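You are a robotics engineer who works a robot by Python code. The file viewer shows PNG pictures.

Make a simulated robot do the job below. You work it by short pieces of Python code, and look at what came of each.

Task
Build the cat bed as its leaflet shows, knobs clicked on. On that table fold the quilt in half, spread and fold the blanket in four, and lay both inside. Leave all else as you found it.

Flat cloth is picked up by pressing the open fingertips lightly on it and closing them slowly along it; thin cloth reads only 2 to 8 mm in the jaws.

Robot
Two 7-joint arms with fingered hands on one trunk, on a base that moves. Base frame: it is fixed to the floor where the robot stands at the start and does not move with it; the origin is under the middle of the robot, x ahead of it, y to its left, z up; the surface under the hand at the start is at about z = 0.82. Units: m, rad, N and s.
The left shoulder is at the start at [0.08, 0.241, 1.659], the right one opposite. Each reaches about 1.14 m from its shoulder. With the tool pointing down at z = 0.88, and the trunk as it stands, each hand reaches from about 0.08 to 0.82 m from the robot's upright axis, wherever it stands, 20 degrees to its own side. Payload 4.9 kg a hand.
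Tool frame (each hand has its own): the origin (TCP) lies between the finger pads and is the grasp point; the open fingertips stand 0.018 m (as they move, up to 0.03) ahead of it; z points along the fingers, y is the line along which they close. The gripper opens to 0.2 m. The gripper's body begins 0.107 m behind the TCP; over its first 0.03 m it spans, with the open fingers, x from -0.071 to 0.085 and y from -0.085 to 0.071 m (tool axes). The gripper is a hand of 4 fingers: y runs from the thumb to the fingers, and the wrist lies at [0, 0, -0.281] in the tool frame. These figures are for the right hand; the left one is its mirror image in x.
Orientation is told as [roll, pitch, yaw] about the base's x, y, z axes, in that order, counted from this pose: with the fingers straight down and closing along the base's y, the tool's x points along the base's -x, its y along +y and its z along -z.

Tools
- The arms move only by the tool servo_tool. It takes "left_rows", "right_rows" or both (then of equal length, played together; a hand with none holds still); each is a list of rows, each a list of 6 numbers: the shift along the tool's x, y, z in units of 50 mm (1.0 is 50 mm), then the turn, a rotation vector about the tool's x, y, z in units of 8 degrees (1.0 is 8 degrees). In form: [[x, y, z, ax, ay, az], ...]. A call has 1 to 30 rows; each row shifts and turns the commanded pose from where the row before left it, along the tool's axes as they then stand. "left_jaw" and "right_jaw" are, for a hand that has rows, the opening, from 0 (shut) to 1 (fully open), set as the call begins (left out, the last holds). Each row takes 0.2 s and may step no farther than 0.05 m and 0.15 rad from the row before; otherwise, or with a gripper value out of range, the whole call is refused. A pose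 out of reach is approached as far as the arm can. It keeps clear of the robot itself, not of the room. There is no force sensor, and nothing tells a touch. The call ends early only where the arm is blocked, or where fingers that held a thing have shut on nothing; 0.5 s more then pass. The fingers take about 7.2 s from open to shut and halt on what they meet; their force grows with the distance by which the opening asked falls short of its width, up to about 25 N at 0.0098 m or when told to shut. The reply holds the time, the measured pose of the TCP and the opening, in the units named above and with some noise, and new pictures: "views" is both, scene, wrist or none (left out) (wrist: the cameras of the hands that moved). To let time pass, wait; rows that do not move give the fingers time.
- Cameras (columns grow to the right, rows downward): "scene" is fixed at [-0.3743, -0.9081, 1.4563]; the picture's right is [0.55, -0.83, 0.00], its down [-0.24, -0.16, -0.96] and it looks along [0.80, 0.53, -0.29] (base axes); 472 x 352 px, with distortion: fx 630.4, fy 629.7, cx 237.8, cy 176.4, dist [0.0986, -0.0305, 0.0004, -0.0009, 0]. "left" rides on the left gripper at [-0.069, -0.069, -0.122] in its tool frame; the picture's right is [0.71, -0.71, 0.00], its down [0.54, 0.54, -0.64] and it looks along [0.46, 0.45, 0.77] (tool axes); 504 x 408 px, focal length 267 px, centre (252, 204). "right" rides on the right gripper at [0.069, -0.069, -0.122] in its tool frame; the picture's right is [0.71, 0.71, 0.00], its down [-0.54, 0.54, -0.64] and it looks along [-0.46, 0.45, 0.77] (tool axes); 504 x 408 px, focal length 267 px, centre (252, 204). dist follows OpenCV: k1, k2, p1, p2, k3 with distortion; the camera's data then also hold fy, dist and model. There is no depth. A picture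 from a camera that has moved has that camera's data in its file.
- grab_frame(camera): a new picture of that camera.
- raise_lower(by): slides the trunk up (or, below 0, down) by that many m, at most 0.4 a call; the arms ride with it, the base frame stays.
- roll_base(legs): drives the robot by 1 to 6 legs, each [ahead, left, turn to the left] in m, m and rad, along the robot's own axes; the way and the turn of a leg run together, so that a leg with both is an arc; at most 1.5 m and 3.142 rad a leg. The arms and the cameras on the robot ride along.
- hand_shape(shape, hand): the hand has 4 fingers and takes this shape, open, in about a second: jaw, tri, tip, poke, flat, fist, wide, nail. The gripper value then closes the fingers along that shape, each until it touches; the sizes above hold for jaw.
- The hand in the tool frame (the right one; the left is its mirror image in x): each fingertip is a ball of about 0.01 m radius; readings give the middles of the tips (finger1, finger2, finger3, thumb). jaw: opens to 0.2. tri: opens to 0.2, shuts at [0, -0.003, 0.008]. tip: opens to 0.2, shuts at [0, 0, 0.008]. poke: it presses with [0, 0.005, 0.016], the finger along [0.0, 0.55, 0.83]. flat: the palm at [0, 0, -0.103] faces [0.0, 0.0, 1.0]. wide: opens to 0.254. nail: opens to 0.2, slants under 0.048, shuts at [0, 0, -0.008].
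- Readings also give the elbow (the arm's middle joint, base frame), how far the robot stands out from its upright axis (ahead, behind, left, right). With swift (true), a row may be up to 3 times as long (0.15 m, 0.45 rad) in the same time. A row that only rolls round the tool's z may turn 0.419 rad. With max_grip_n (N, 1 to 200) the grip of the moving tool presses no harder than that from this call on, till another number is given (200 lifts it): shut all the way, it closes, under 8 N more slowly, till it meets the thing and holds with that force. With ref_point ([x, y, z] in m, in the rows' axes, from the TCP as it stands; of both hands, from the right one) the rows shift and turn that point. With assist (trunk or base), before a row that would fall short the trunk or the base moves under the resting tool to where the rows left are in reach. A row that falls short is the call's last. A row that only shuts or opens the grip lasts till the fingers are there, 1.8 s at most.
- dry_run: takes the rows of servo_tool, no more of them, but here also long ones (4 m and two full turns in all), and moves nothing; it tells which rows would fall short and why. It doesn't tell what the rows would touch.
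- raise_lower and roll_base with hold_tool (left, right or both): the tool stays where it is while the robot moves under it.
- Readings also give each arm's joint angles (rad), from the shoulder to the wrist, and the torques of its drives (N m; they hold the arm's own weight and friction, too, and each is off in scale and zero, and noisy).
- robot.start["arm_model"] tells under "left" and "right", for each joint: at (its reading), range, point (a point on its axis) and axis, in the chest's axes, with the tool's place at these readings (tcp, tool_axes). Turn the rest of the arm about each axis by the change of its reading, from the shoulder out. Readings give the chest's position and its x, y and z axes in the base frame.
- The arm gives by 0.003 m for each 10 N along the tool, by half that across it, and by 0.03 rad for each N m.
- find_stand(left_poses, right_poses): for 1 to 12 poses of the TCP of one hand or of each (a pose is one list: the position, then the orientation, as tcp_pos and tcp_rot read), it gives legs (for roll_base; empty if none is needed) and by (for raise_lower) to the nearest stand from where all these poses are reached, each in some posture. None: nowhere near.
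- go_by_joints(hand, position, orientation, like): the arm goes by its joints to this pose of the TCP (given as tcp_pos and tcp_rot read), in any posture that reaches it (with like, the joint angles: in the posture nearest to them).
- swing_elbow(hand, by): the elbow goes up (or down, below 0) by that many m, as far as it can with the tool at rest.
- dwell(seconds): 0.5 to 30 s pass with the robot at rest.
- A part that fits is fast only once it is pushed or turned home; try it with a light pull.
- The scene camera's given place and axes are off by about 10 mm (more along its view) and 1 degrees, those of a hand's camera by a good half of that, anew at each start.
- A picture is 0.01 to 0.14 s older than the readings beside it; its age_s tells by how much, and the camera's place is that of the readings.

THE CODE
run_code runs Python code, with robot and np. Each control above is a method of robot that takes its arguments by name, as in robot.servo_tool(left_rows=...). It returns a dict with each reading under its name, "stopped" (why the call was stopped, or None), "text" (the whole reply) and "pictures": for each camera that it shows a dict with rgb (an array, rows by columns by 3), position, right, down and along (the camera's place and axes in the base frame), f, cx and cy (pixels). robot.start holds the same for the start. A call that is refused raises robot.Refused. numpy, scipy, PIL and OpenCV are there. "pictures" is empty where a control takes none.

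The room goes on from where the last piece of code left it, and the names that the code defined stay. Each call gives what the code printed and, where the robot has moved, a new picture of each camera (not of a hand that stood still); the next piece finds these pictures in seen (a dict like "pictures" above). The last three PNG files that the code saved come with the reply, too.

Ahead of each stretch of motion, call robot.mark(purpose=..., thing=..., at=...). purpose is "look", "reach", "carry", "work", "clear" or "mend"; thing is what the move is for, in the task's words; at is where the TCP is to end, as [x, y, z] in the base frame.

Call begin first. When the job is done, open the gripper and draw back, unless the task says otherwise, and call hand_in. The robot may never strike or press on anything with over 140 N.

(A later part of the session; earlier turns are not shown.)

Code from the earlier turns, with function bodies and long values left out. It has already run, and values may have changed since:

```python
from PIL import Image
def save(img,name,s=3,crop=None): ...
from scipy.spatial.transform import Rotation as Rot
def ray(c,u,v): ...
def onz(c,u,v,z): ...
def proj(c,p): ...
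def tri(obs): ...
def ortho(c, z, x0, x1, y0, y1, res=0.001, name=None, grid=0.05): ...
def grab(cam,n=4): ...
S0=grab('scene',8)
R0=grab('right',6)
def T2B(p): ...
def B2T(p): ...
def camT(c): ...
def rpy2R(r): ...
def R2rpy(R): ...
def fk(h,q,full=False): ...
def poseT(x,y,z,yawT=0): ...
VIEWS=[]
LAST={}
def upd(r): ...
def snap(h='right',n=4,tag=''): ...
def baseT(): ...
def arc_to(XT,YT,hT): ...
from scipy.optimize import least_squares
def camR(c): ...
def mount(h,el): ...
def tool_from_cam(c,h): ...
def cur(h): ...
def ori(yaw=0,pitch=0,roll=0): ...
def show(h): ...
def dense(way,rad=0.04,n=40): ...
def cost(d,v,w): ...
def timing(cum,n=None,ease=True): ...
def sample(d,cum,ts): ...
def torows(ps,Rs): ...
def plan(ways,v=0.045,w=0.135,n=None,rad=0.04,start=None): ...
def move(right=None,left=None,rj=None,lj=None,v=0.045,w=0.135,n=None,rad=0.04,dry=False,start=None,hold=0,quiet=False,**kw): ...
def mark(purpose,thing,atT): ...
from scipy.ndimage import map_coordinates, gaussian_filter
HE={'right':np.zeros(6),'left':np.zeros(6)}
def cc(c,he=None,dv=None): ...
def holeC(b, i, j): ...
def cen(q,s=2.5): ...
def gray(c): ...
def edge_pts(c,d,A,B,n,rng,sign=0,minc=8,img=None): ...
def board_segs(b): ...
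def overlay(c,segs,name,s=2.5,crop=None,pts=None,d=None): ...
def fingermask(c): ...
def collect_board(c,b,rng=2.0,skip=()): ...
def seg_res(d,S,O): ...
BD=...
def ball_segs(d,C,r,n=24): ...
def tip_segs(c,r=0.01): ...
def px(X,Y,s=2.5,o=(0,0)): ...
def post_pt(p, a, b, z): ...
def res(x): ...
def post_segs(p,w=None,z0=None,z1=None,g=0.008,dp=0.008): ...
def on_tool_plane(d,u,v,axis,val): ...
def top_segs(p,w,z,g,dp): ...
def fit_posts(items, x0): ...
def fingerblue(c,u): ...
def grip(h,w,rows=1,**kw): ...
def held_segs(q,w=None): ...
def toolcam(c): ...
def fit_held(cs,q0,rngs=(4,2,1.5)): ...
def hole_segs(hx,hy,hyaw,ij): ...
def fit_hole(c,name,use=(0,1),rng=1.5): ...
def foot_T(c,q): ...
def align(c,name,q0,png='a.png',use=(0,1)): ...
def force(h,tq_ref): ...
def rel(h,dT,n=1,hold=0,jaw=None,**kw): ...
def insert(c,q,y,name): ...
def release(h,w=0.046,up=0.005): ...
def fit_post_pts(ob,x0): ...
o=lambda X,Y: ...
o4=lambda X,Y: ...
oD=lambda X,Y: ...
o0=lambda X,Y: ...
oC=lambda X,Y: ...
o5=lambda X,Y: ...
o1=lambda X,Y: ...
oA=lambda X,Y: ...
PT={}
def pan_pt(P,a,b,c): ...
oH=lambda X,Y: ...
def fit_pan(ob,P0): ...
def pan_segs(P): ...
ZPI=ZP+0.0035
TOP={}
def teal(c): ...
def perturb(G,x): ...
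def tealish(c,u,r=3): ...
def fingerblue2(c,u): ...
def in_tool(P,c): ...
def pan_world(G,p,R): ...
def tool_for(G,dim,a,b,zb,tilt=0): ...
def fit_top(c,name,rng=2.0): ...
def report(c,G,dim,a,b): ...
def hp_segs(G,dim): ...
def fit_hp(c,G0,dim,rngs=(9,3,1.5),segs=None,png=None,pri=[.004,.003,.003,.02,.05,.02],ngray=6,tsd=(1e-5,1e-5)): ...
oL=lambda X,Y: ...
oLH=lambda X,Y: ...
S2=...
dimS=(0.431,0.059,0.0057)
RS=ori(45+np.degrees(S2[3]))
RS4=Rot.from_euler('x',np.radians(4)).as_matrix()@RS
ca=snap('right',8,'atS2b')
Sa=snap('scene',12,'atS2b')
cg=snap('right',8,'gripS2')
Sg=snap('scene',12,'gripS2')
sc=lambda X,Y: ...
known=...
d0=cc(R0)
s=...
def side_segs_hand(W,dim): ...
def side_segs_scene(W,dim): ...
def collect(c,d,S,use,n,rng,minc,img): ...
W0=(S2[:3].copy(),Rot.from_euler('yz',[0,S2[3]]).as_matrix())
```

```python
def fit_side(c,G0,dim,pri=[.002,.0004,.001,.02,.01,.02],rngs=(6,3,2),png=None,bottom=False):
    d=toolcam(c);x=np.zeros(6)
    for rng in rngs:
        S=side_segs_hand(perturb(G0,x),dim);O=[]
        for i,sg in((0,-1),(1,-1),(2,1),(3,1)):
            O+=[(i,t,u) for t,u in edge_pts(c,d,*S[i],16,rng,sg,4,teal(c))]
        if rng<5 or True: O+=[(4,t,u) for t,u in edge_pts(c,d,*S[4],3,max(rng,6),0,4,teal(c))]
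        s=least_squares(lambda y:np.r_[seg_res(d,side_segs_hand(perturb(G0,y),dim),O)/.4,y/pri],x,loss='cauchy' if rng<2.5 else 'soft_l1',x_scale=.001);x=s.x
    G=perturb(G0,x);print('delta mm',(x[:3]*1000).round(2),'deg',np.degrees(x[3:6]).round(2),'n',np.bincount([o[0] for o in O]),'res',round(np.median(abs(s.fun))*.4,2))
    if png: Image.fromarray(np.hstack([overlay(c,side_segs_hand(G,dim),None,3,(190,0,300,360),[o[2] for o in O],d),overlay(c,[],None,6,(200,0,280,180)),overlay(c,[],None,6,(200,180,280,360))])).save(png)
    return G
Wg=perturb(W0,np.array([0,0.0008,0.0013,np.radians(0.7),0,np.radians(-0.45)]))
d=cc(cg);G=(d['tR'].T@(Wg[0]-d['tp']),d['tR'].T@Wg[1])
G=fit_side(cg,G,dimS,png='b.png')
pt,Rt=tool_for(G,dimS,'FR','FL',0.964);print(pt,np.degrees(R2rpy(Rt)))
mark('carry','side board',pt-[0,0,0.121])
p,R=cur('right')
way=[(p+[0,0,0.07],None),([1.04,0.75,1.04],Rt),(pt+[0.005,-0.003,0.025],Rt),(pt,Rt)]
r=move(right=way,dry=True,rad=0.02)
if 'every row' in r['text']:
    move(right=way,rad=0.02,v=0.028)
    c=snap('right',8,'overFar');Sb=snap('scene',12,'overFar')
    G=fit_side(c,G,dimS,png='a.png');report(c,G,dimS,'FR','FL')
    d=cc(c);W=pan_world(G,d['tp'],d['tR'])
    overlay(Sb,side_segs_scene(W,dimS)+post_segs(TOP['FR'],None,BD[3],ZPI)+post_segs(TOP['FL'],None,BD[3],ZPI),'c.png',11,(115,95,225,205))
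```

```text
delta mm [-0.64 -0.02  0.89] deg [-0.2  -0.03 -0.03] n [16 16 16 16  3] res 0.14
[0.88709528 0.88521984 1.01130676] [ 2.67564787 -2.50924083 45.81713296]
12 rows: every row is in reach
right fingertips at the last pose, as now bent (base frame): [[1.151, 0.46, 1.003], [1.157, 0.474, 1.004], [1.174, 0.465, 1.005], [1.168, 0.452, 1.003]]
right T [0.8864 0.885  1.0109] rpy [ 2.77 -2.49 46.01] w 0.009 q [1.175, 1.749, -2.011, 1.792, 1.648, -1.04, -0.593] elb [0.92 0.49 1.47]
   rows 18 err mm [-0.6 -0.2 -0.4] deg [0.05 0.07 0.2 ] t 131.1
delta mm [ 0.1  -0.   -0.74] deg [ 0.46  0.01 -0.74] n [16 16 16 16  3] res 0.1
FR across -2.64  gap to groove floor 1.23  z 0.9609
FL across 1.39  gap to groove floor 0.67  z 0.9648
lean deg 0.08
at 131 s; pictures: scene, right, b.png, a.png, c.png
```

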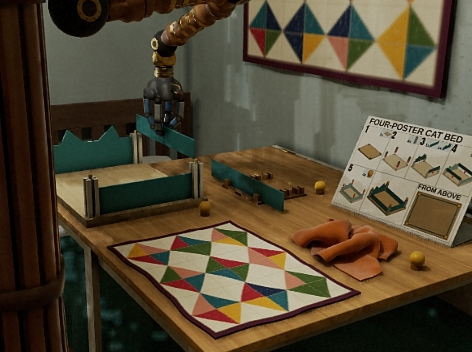

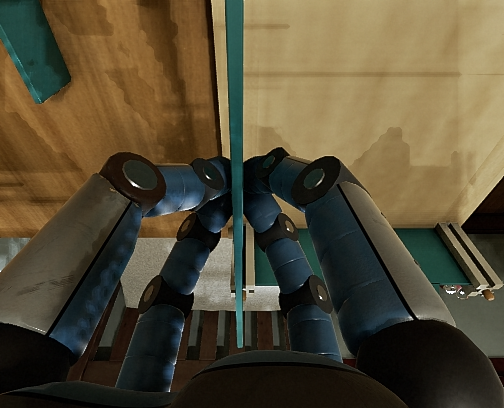

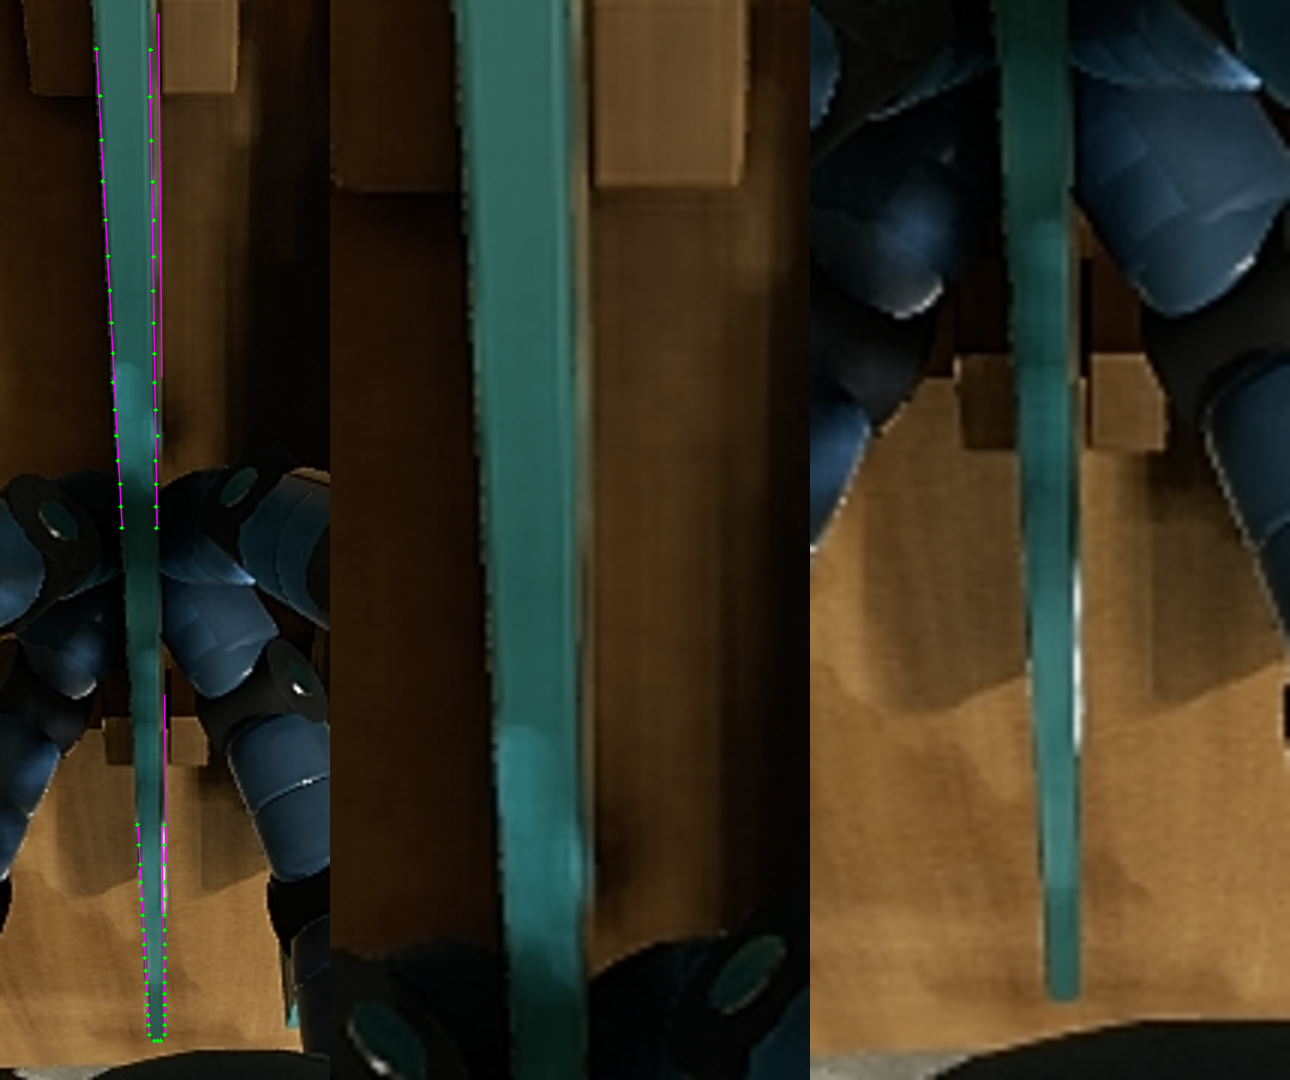

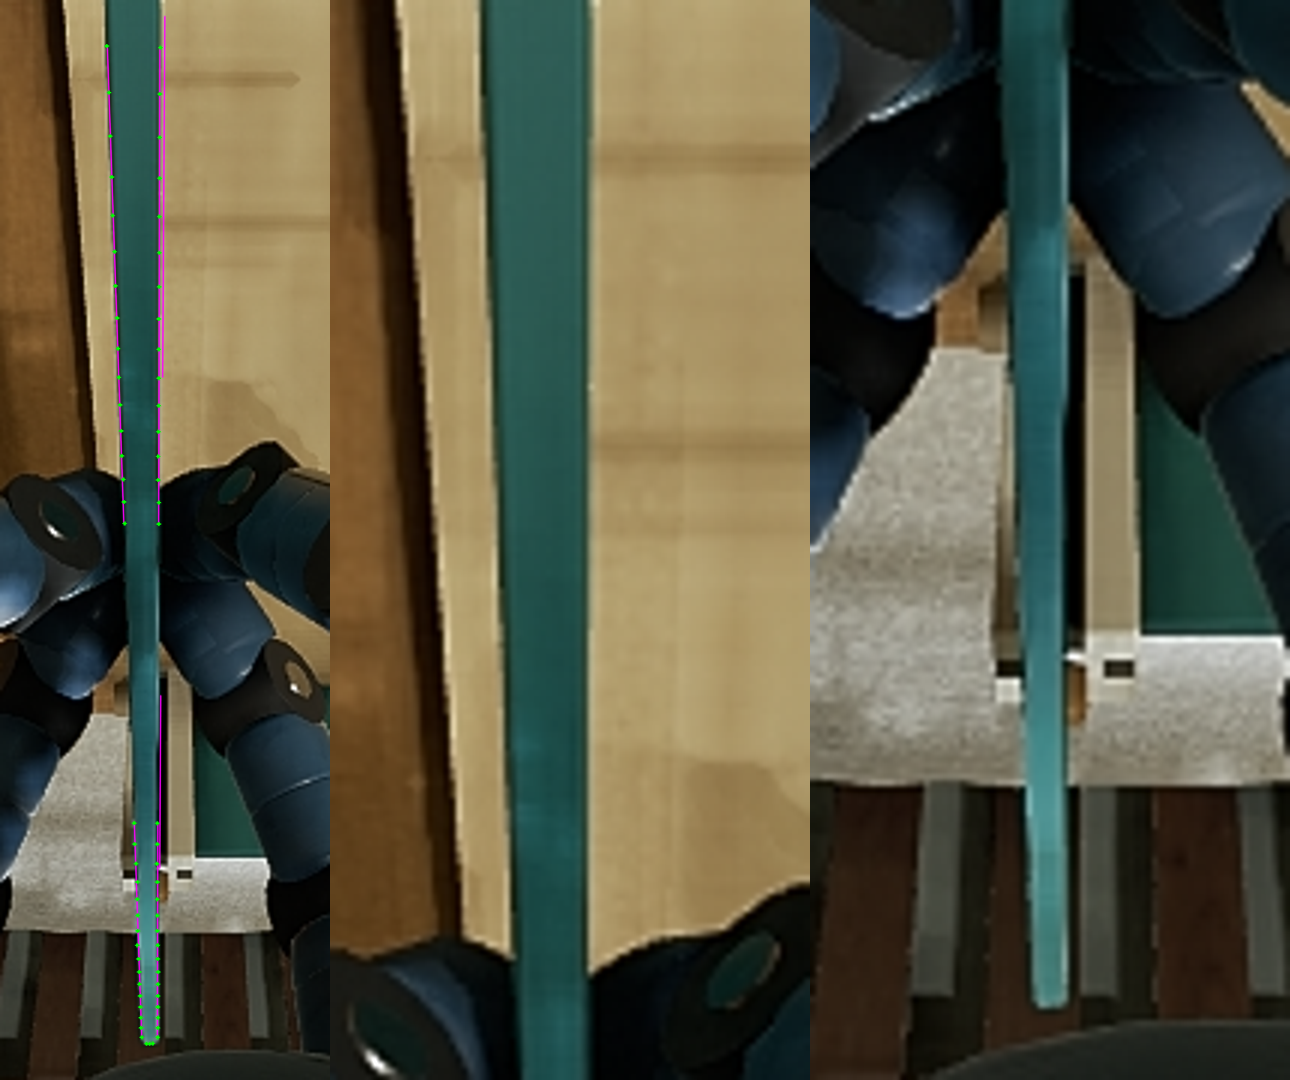

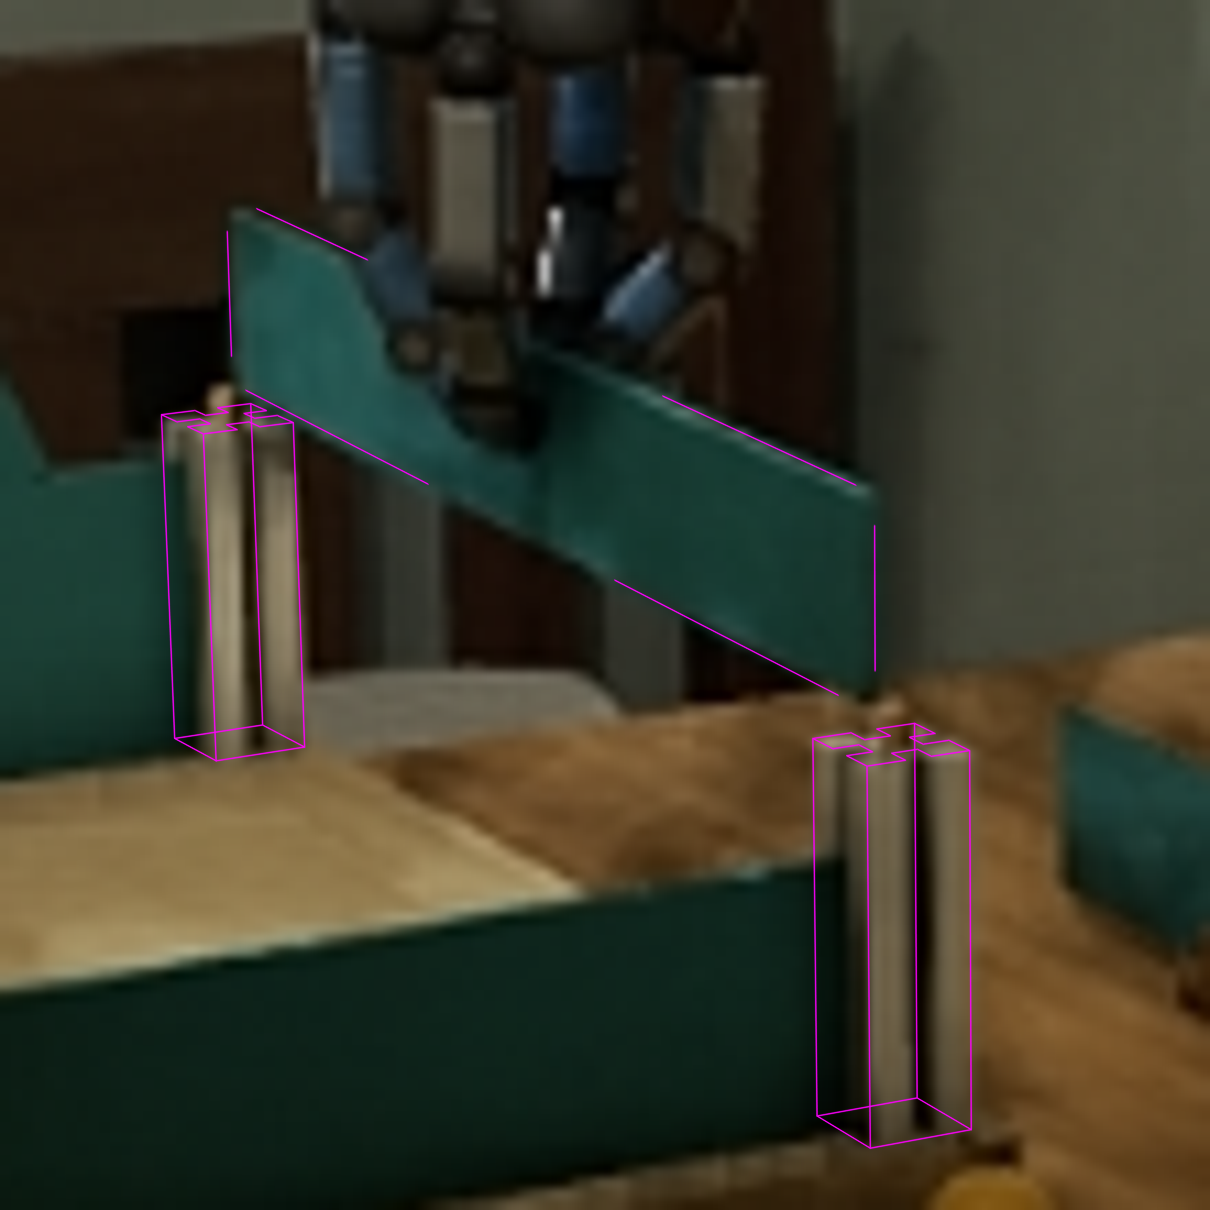

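```python
x=fit_top(c,'FL');
pt,Rt=tool_for(G,dimS,'FR','FL',0.9555)
move(right=[(pt,Rt)],n=3)
c=snap('right',8,'overFar2');Sb=snap('scene',12,'overFar2')
G=fit_side(c,G,dimS,rngs=(3,2));report(c,G,dimS,'FR','FL')
d=cc(c);W=pan_world(G,d['tp'],d['tR'])
i1=overlay(c,side_segs_hand(W,dimS)+post_segs(TOP['FL'],None,BD[3],ZPI),None,9,(215,240,270,355))
i2=overlay(c,[],None,9,(215,240,270,355))
Image.fromarray(np.hstack([i1,i2])).save('a.png')
overlay(Sb,side_segs_scene(W,dimS),'c.png',11,(115,95,225,205))
```

```text
FL [0.8837 1.111  0.0204] moved mm [-0.71  0.29] 32 0.1
right T [0.8868 0.885  1.0034] rpy [ 2.29 -1.95 46.6 ] w 0.0094 q [1.166, 1.737, -2.018, 1.778, 1.644, -1.049, -0.607] elb [0.92 0.5  1.47]
   rows 3 err mm [-0.2 -0.2 -0.2] deg [-0.21  0.12  0.03] t 132.2
delta mm [-0.04 -0.01 -0.06] deg [-0.31 -0.01  0.32] n [16 16 16 16  3] res 0.08
FR across 0.96  gap to groove floor 0.28  z 0.9572
FL across -1.72  gap to groove floor 1.61  z 0.9533
lean deg 0.11
at 132 s; pictures: scene, right, a.png, c.png
```

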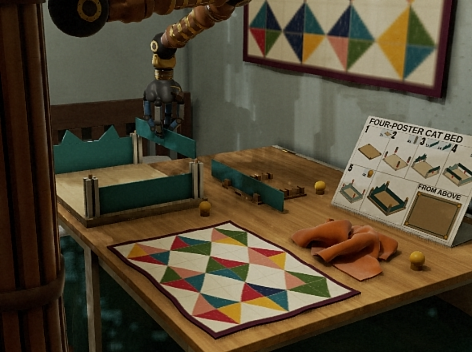

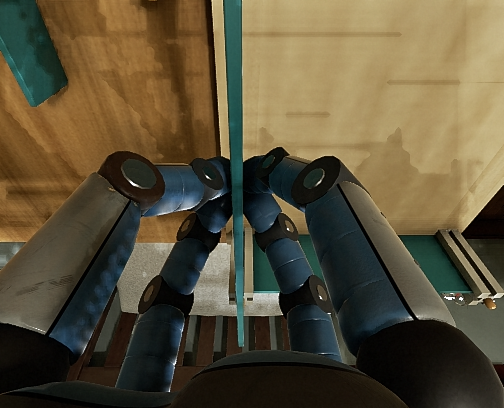

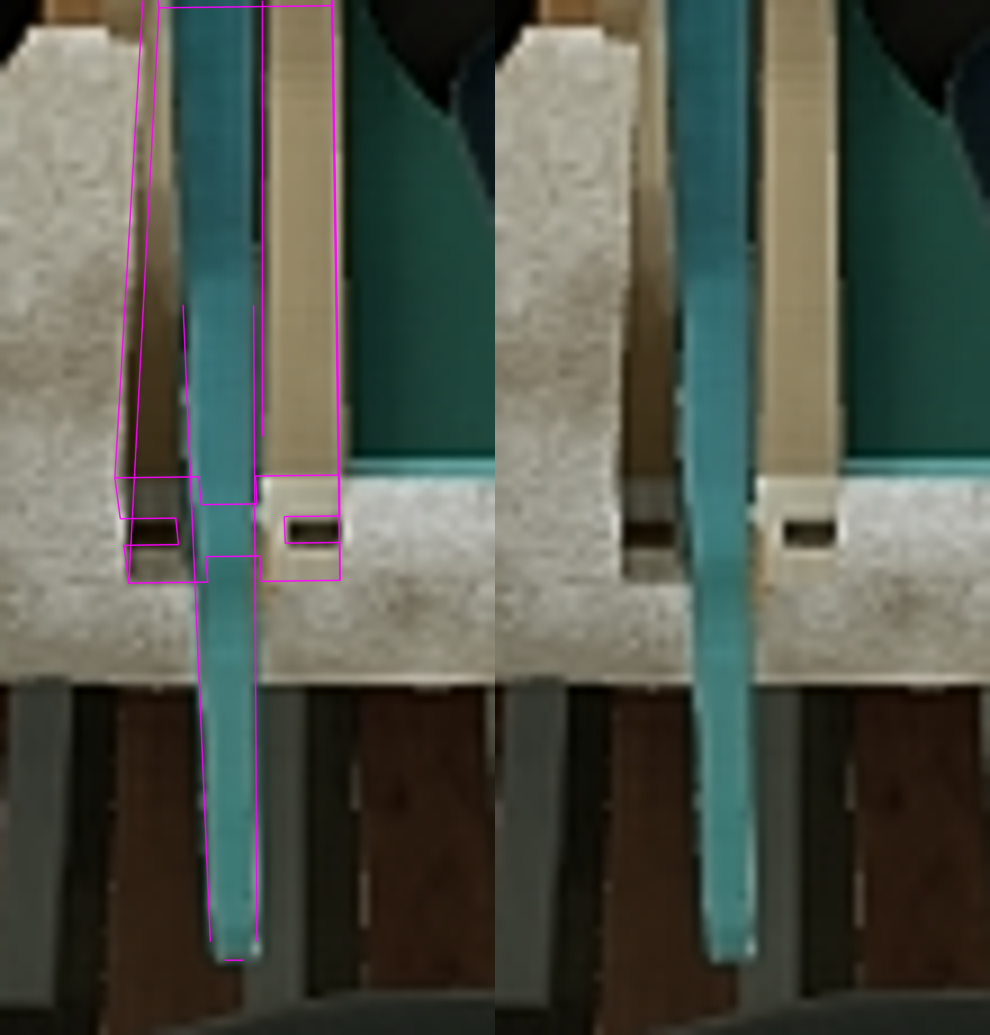

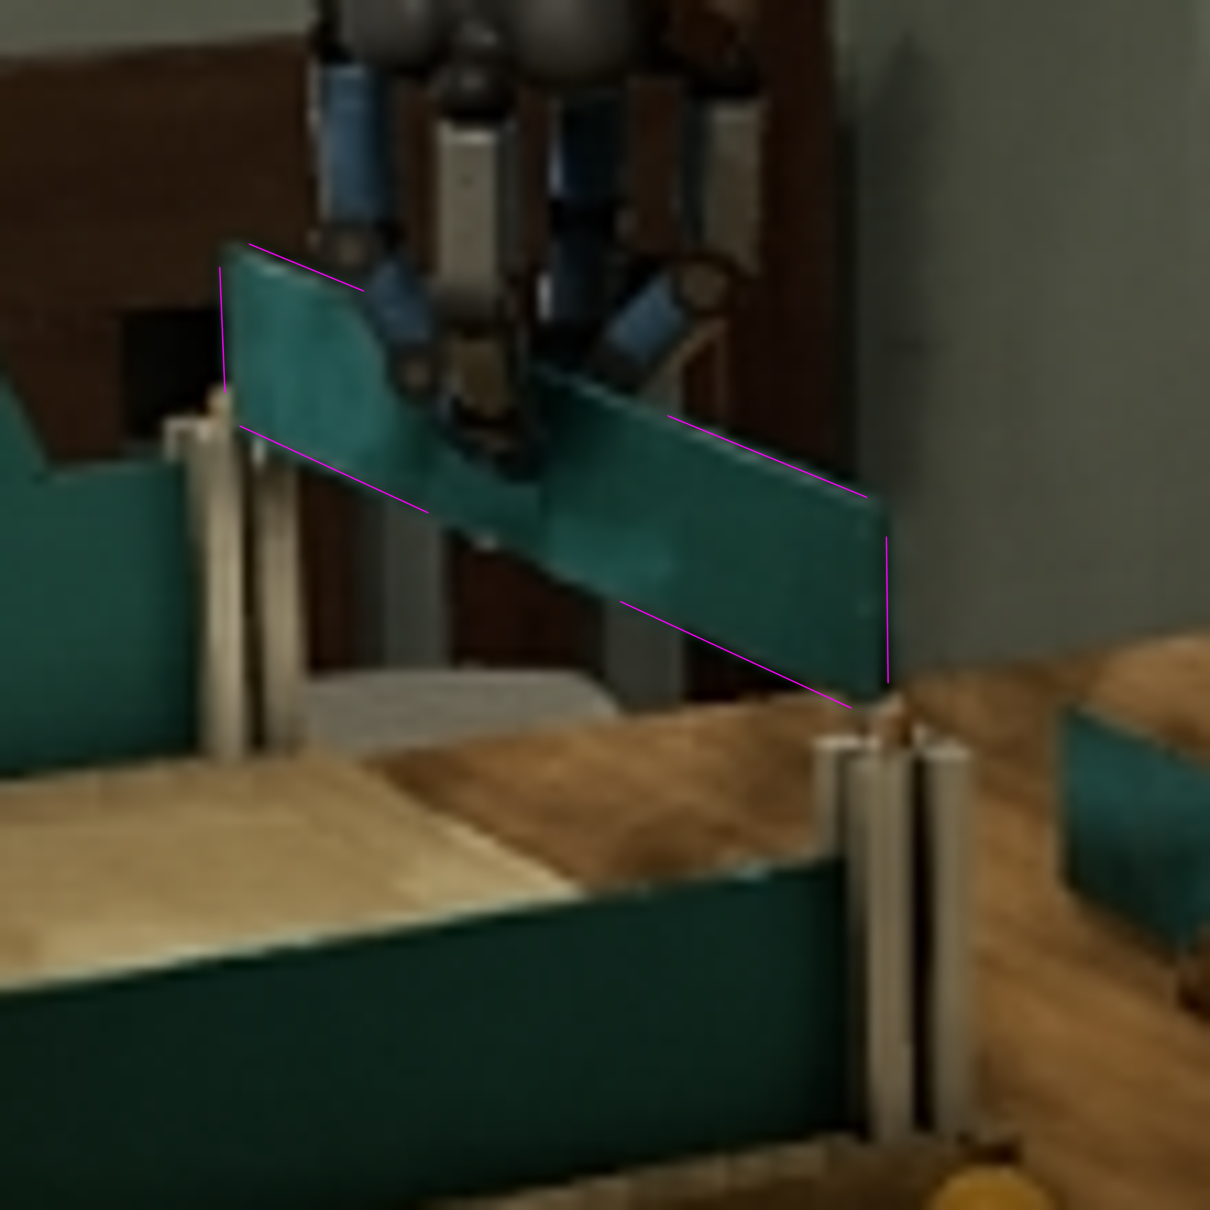

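```python
TOP['FL']=x
p,R=cur('right');tq0=np.array(LAST['right_joint torques']);Rn=Rot.from_euler('z',np.radians(-0.2)).as_matrix()@R
mark('work','side board',p-[0,0,0.113])
move(right=[(p+[0,0.0007,-0.001],Rn),(p+[0,0.0007,-0.015],Rn)],v=0.004,rad=0.001)
print(force('right',tq0))
c=snap('right',8,'inFar');Sb=snap('scene',12,'inFar')
G=fit_side(c,G,dimS,rngs=(4,2));report(c,G,dimS,'FR','FL')
d=cc(c);W=pan_world(G,d['tp'],d['tR'])
i1=overlay(c,[],None,9,(215,240,270,355))
Image.fromarray(np.hstack([i1,overlay(Sb,side_segs_scene(W,dimS),None,9,(115,95,225,210))])).save('a.png')
```

```text
right T [0.8872 0.8858 0.9885] rpy [ 2.19 -2.18 46.09] w 0.0094 q [1.154, 1.723, -2.042, 1.768, 1.625, -1.026, -0.59] elb [0.92 0.5  1.46]
   rows 5 err mm [0.4 0.1 0.2] deg [ 0.1  -0.23 -0.32] t 133.7
[ 0.6 -0.3  1.3]
delta mm [-0.12  0.    1.2 ] deg [-2.75 -0.02  0.17] n [16 16 16 16  3] res 0.09
FR across 0.14  gap to groove floor -1.37  z 0.9537
FL across 0.81  gap to groove floor 4.19  z 0.9298
lean deg -0.12
at 134 s; pictures: scene, right, a.png
```

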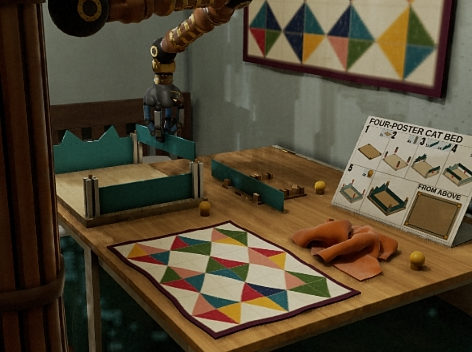

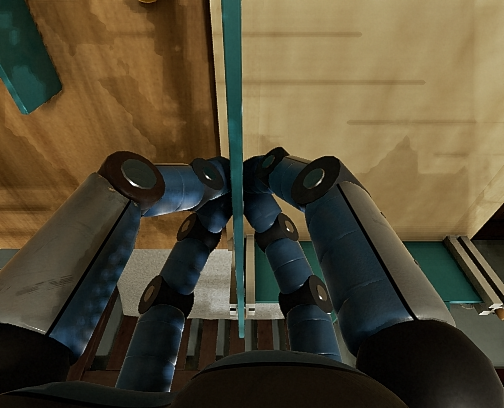

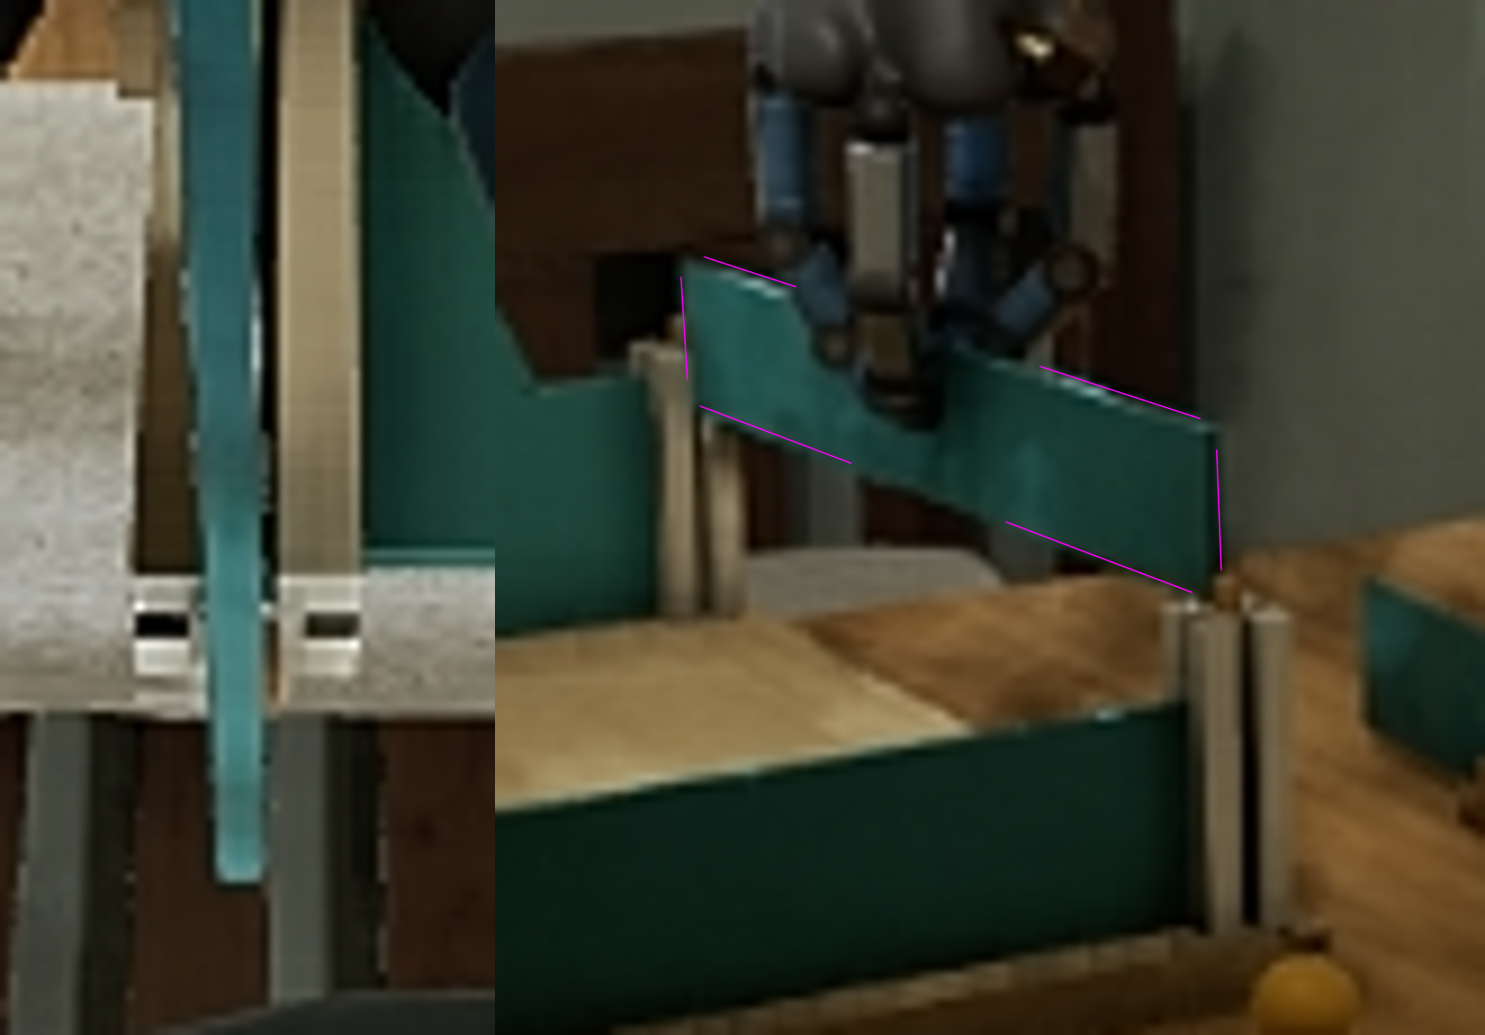

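```python
mark('mend','side board',cur('right')[0])
p,R=cur('right');Rn=Rot.from_euler('x',np.radians(3.0)).as_matrix()@R
move(right=[(p+[0,0.0028,0.001],None),(p+[0,0.0022,-0.001],Rn)],v=0.002,w=0.015,rad=0.0005)
print(force('right',tq0))
c=snap('right',8,'inFar2');Sb=snap('scene',12,'inFar2')
G=fit_side(c,G,dimS,rngs=(6,2));report(c,G,dimS,'FR','FL')
d=cc(c);W=pan_world(G,d['tp'],d['tR'])
i1=overlay(c,[],None,9,(215,240,270,355))
Image.fromarray(np.hstack([i1,overlay(Sb,side_segs_scene(W,dimS),None,9,(115,95,225,210))])).save('a.png')
```

```text
right T [0.8876 0.8874 0.9881] rpy [ 4.01 -4.12 46.05] w 0.0097 q [1.182, 1.716, -2.035, 1.791, 1.592, -0.988, -0.579] elb [0.92 0.49 1.46]
   rows 7 err mm [ 0.4 -0.5  0.5] deg [-0.35 -0.04  0.06] t 135.6
[-0.6 -0.7  2.7]
delta mm [-0.03 -0.03 -0.58] deg [-2.41 -0.   -0.12] n [16 15 16 15  3] res 0.12
FR across 0.33  gap to groove floor -0.09  z 0.9517
FL across 1.57  gap to groove floor 2.82  z 0.9296
lean deg -0.19
at 136 s; pictures: scene, a.png
```

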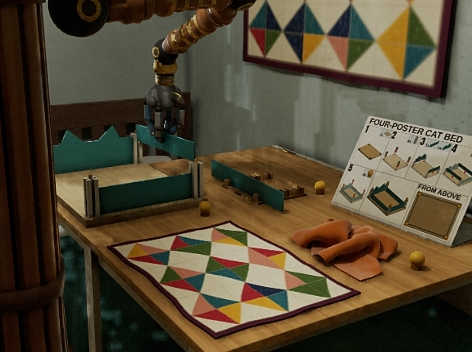

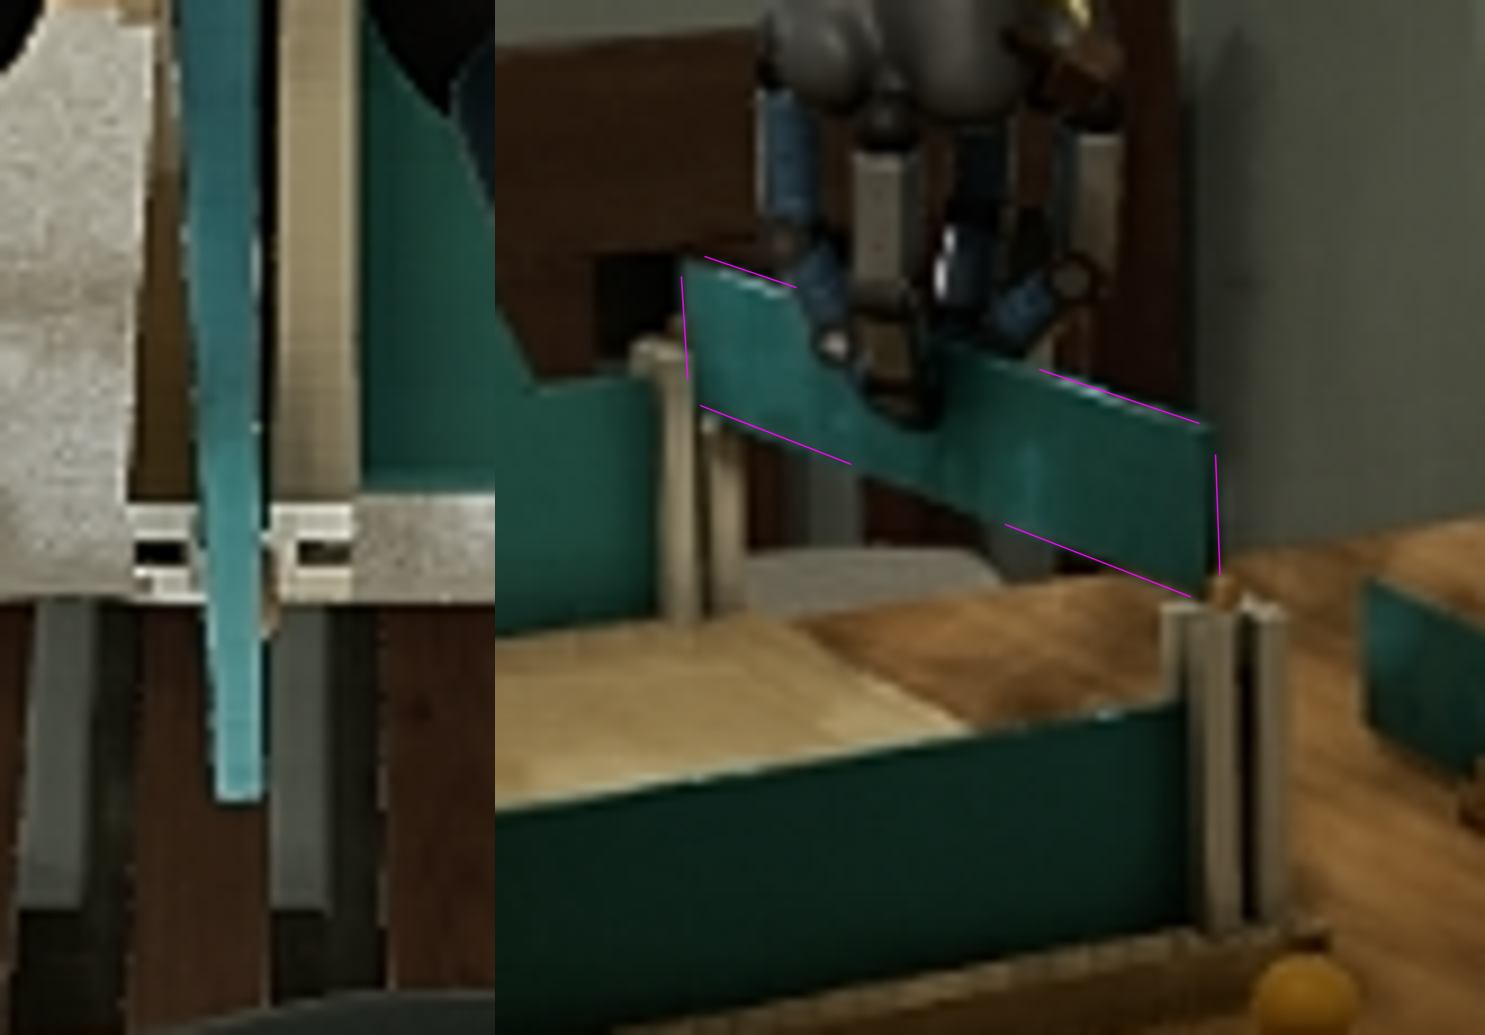

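```python
p,R=cur('right');Rx=lambda a,R:Rot.from_euler('x',np.radians(a)).as_matrix()@R
move(right=[(p+[-0.0003,0.0,0.0015],Rx(-0.6,R)),(p+[-0.0003,0.0032,0.0015],Rx(-0.6,R))],v=0.002,w=0.015,rad=0.0005)
c=snap('right',6,'inFar3');G=fit_side(c,G,dimS,rngs=(6,2));report(c,G,dimS,'FR','FL');print(force('right',tq0))
p,R=cur('right')
move(right=[(p+[0,0,-0.003],Rx(1.6,R))],v=0.002,w=0.012)
print(force('right',tq0))
c=snap('right',8,'inFar4');Sb=snap('scene',12,'inFar4')
G=fit_side(c,G,dimS,rngs=(6,2));report(c,G,dimS,'FR','FL')
d=cc(c);W=pan_world(G,d['tp'],d['tR'])
i1=overlay(c,[],None,9,(215,240,270,355))
Image.fromarray(np.hstack([i1,overlay(Sb,side_segs_scene(W,dimS),None,9,(115,95,225,210))])).save('a.png')
```

```text
right T [0.8872 0.8906 0.9889] rpy [ 3.72 -4.07 46.08] w 0.0094 q [1.173, 1.716, -2.033, 1.785, 1.593, -0.995, -0.578] elb [0.92 0.49 1.46]
   rows 4 err mm [-0.2 -0.1 -0.7] deg [ 0.37 -0.18  0.01] t 136.9
delta mm [ 0.01 -0.01  0.66] deg [ 0.22 -0.02  0.03] n [16 16 16 16  3] res 0.13
FR across 0.18  gap to groove floor 3.09  z 0.9533
FL across 1.20  gap to groove floor -0.36  z 0.9311
lean deg -0.39
[-0.4 -4.   3.7]
right T [0.8869 0.8907 0.986 ] rpy [ 4.78 -4.88 46.16] w 0.0094 q [1.187, 1.707, -2.032, 1.794, 1.576, -0.974, -0.579] elb [0.92 0.49 1.45]
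   rows 4 err mm [-0.2  0.1  0.1] deg [-0.29  0.2   0.16] t 138.2
[0.2 0.2 3.1]
delta mm [ 0.03 -0.02 -0.78] deg [-1.83  0.01 -0.11] n [16 16 16 15  3] res 0.1
FR across 0.04  gap to groove floor 2.49  z 0.9516
FL across 0.68  gap to groove floor 0.46  z 0.9255
lean deg -0.20
at 138 s; pictures: scene, right, a.png
```

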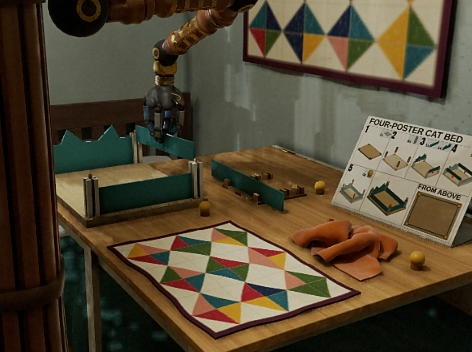

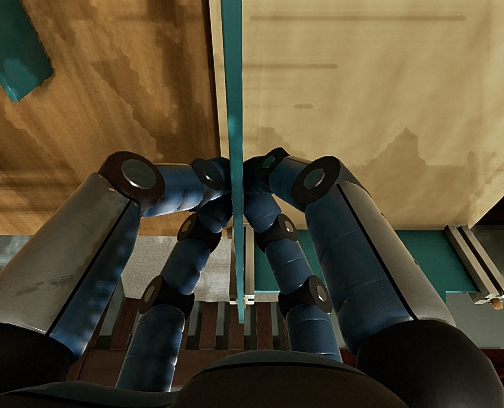

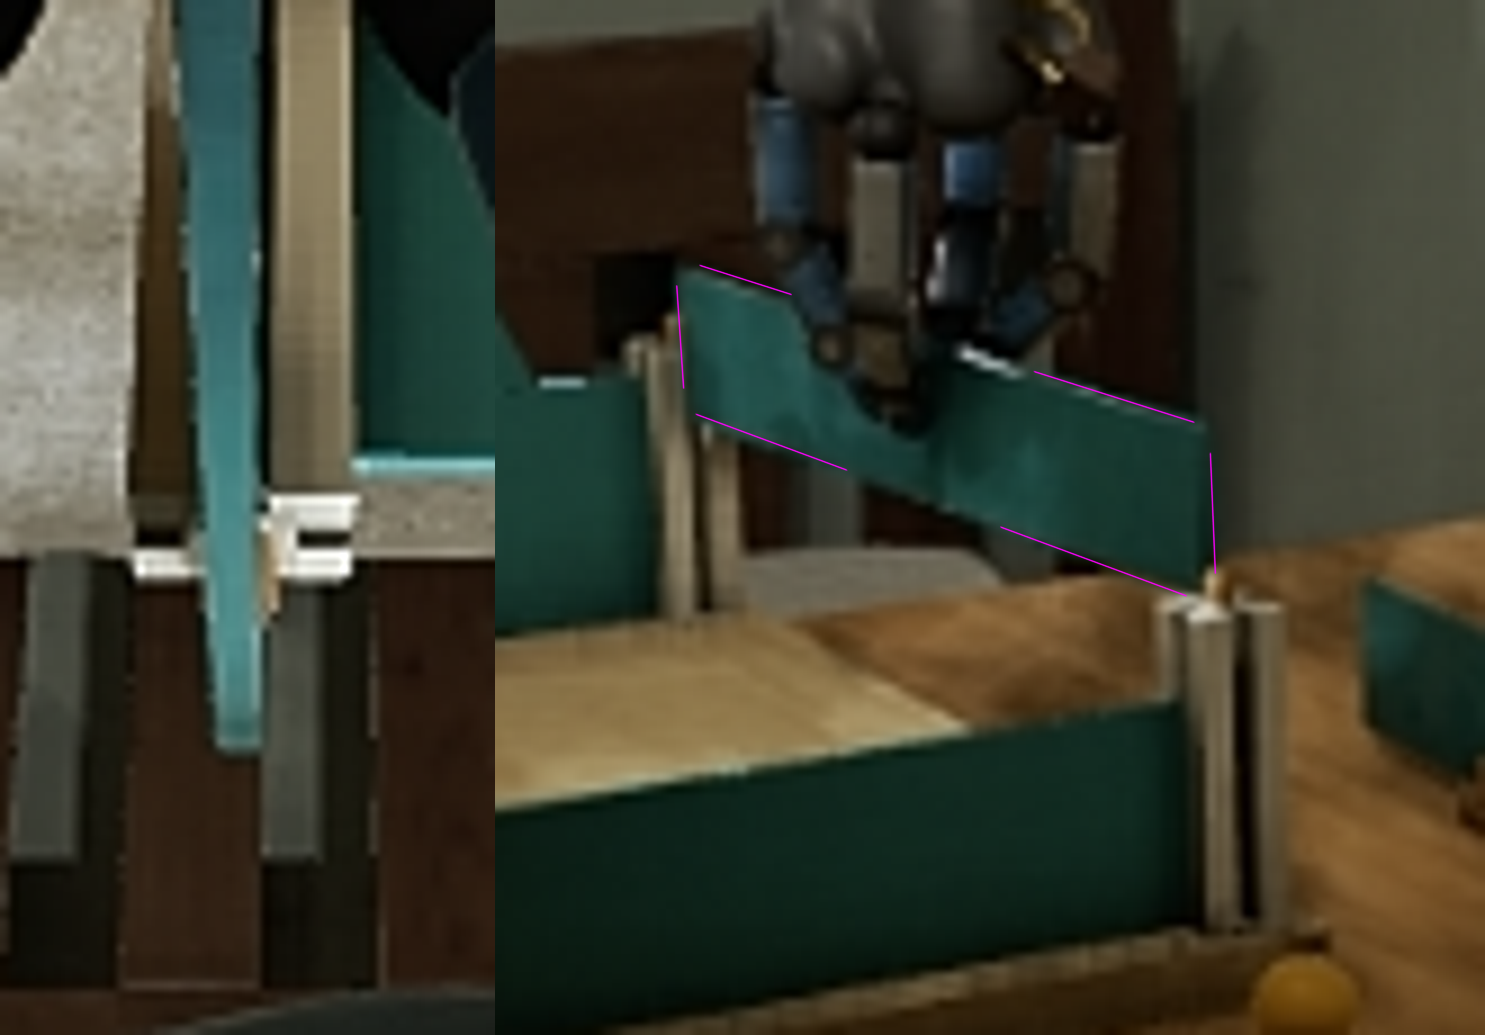

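```python
Sprev=Sb
p,R=cur('right')
move(right=[(p+[0,0,0.007],None)],v=0.004)
c=snap('right',8,'inFar5');Sb=snap('scene',12,'inFar5')
G=fit_side(c,G,dimS,rngs=(6,2));report(c,G,dimS,'FR','FL')
SV={v['tag']:v for v in VIEWS if v['hand']=='scene'}
def sil(Sx,rows,u0,u1):
    g=np.asarray(Sx['rgb'],float)[rows[0]:rows[1],u0:u1].mean(0);return g
Image.fromarray(np.vstack([np.hstack([overlay(SV[k],[],None,14,(182,150,210,180)) for k in('overFar','inFar','inFar4','inFar5')]),np.hstack([overlay(SV[k],[],None,14,(122,122,150,152)) for k in('overFar','inFar','inFar4','inFar5')])])).save('a.png')
def shift(Sa,Sb,box):
    A=gaussian_filter(np.asarray(Sa['rgb'],float),(.5,.5,0));B=gaussian_filter(np.asarray(Sb['rgb'],float),(.5,.5,0));yy,xx=np.mgrid[box[1]:box[3],box[0]:box[2]]
    f=lambda x:np.concatenate([(map_coordinates(B[...,k],[yy,xx+x[0]],order=3)*x[1]+x[2]-A[yy,xx,k]).ravel() for k in range(3)])
    return least_squares(f,[0,1,0]).x[0].round(2)
for k in('overFar2','inFar','inFar2','inFar4','inFar5'): print(k,'FR',shift(SV['overFar'],SV[k],(186,165,207,172)),'FL',shift(SV['overFar'],SV[k],(128,135,134,146)),'NR',shift(SV['overFar'],SV[k],(80,180,102,190)))
```

```text
right T [0.8871 0.8912 0.9933] rpy [ 4.95 -5.01 46.12] w 0.0094 q [1.192, 1.714, -2.021, 1.801, 1.583, -0.979, -0.579] elb [0.92 0.48 1.46]
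   rows 2 err mm [0.2 0.5 0.2] deg [ 0.21  0.04 -0.03] t 139.1
delta mm [ 0.03 -0.    0.05] deg [ 1.67 -0.01  0.03] n [16 16 16 16  3] res 0.1
FR across 0.24  gap to groove floor 4.54  z 0.9518
FL across 0.85  gap to groove floor -2.22  z 0.9398
lean deg -0.17
overFar2 FR 0.01 FL -0.01 NR 0.0
inFar FR 0.02 FL 0.27 NR 0.0
inFar2 FR -0.17 FL 0.55 NR -0.0
inFar4 FR -0.45 FL -0.46 NR -0.01
inFar5 FR -0.67 FL -0.45 NR -0.11
at 139 s; pictures: scene, right, a.png
```

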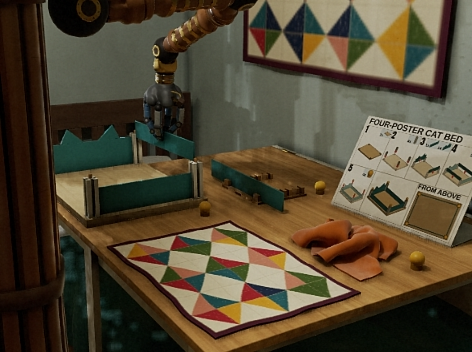

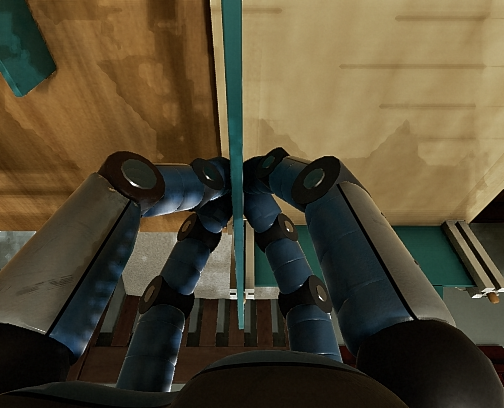

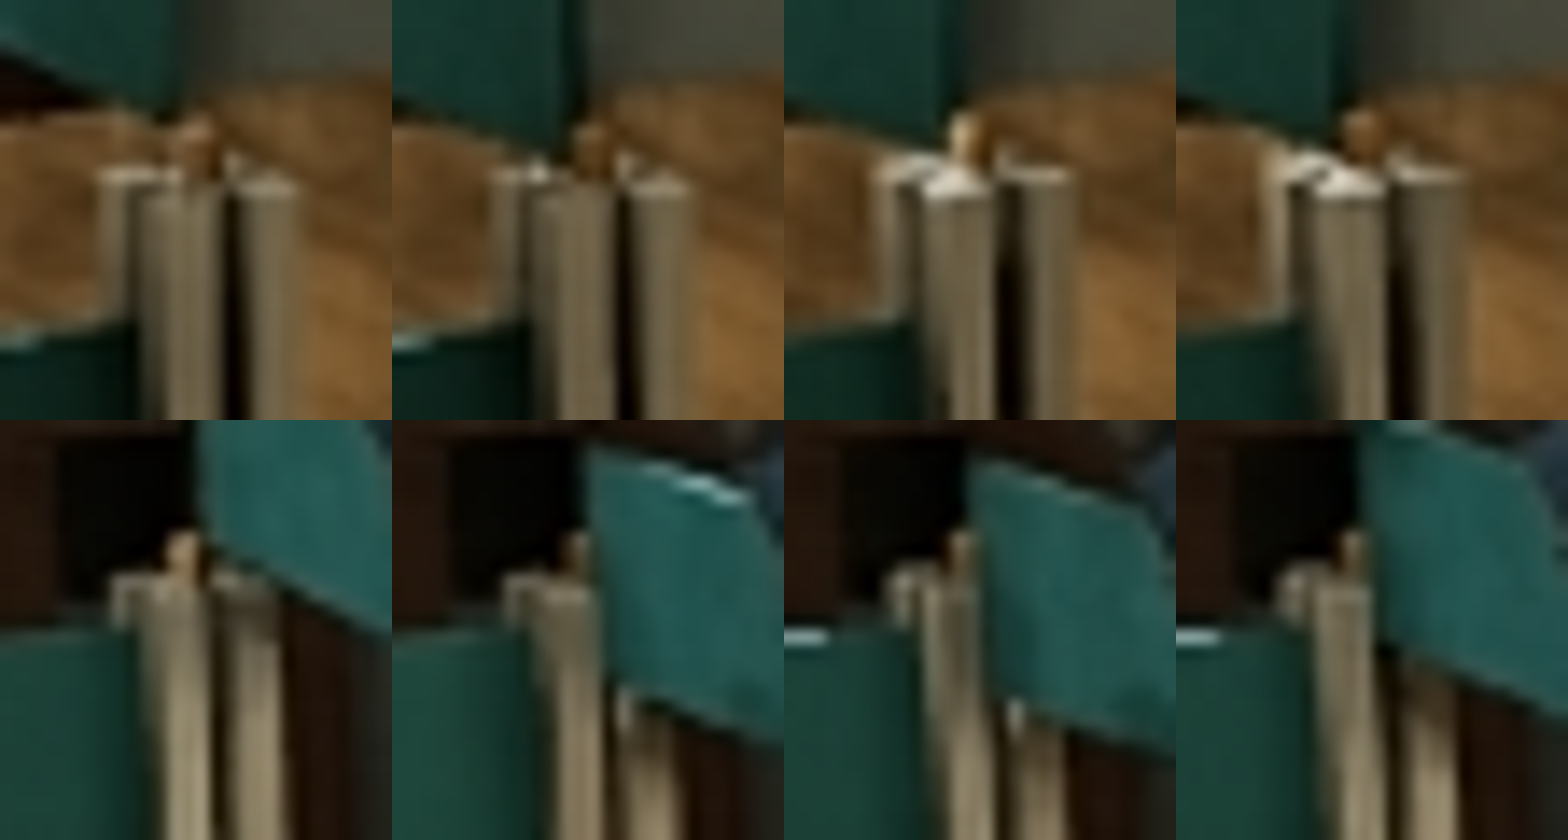

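```python
def look_side(tag,a='FR',b='FL',rngs=(7,2)):
    global G,c,Sb
    c=snap('right',6,tag);Sb=snap('scene',10,tag);G=fit_side(c,G,dimS,rngs=rngs);report(c,G,dimS,a,b)
    print('FR px',shift(SV['overFar'],Sb,(186,165,207,172)),'NR px',shift(SV['overFar'],Sb,(80,180,102,190)))
p,R=cur('right')
move(right=[(p+[0,-0.0005,0.002],Rx(-2.2,R))],v=0.002,w=0.015)
look_side('inFar6')
```

```text
right T [0.8877 0.8905 0.9947] rpy [ 3.44 -3.64 46.36] w 0.0094 q [1.168, 1.726, -2.032, 1.782, 1.613, -1.004, -0.59] elb [0.92 0.49 1.46]
   rows 4 err mm [ 0.6 -0.2 -0.6] deg [ 0.17 -0.14  0.13] t 140.4
delta mm [ 0.05 -0.    0.06] deg [ 2.32 -0.   -0.03] n [16 16 16 16  3] res 0.07
FR across 1.38  gap to groove floor 4.56  z 0.9521
FL across 1.18  gap to groove floor -2.29  z 0.9423
lean deg -0.30
FR px -0.45 NR px -0.02
at 140 s; pictures: scene
```

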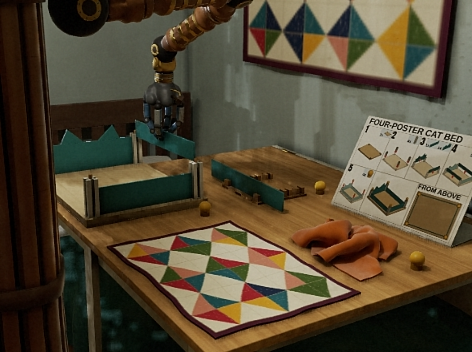

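```python
p,R=cur('right')
move(right=[(p+[-0.0008,0.0005,0.0012],Rx(-3.3,R))],v=0.002,w=0.018)
look_side('inFar7')
```

```text
right T [0.8863 0.8912 0.9961] rpy [ 1.26 -1.15 46.2 ] w 0.0094 q [1.133, 1.73, -2.032, 1.745, 1.651, -1.061, -0.599] elb [0.92 0.51 1.46]
   rows 5 err mm [-0.6  0.2  0.3] deg [-0.01  0.14 -0.25] t 141.9
delta mm [0.02 0.   0.07] deg [ 1.31 -0.   -0.1 ] n [16 16 16 16  3] res 0.07
FR across -1.41  gap to groove floor 4.20  z 0.9612
FL across 0.95  gap to groove floor -1.32  z 0.9364
lean deg -0.12
FR px 0.04 NR px -0.01
at 142 s; pictures: scene
```

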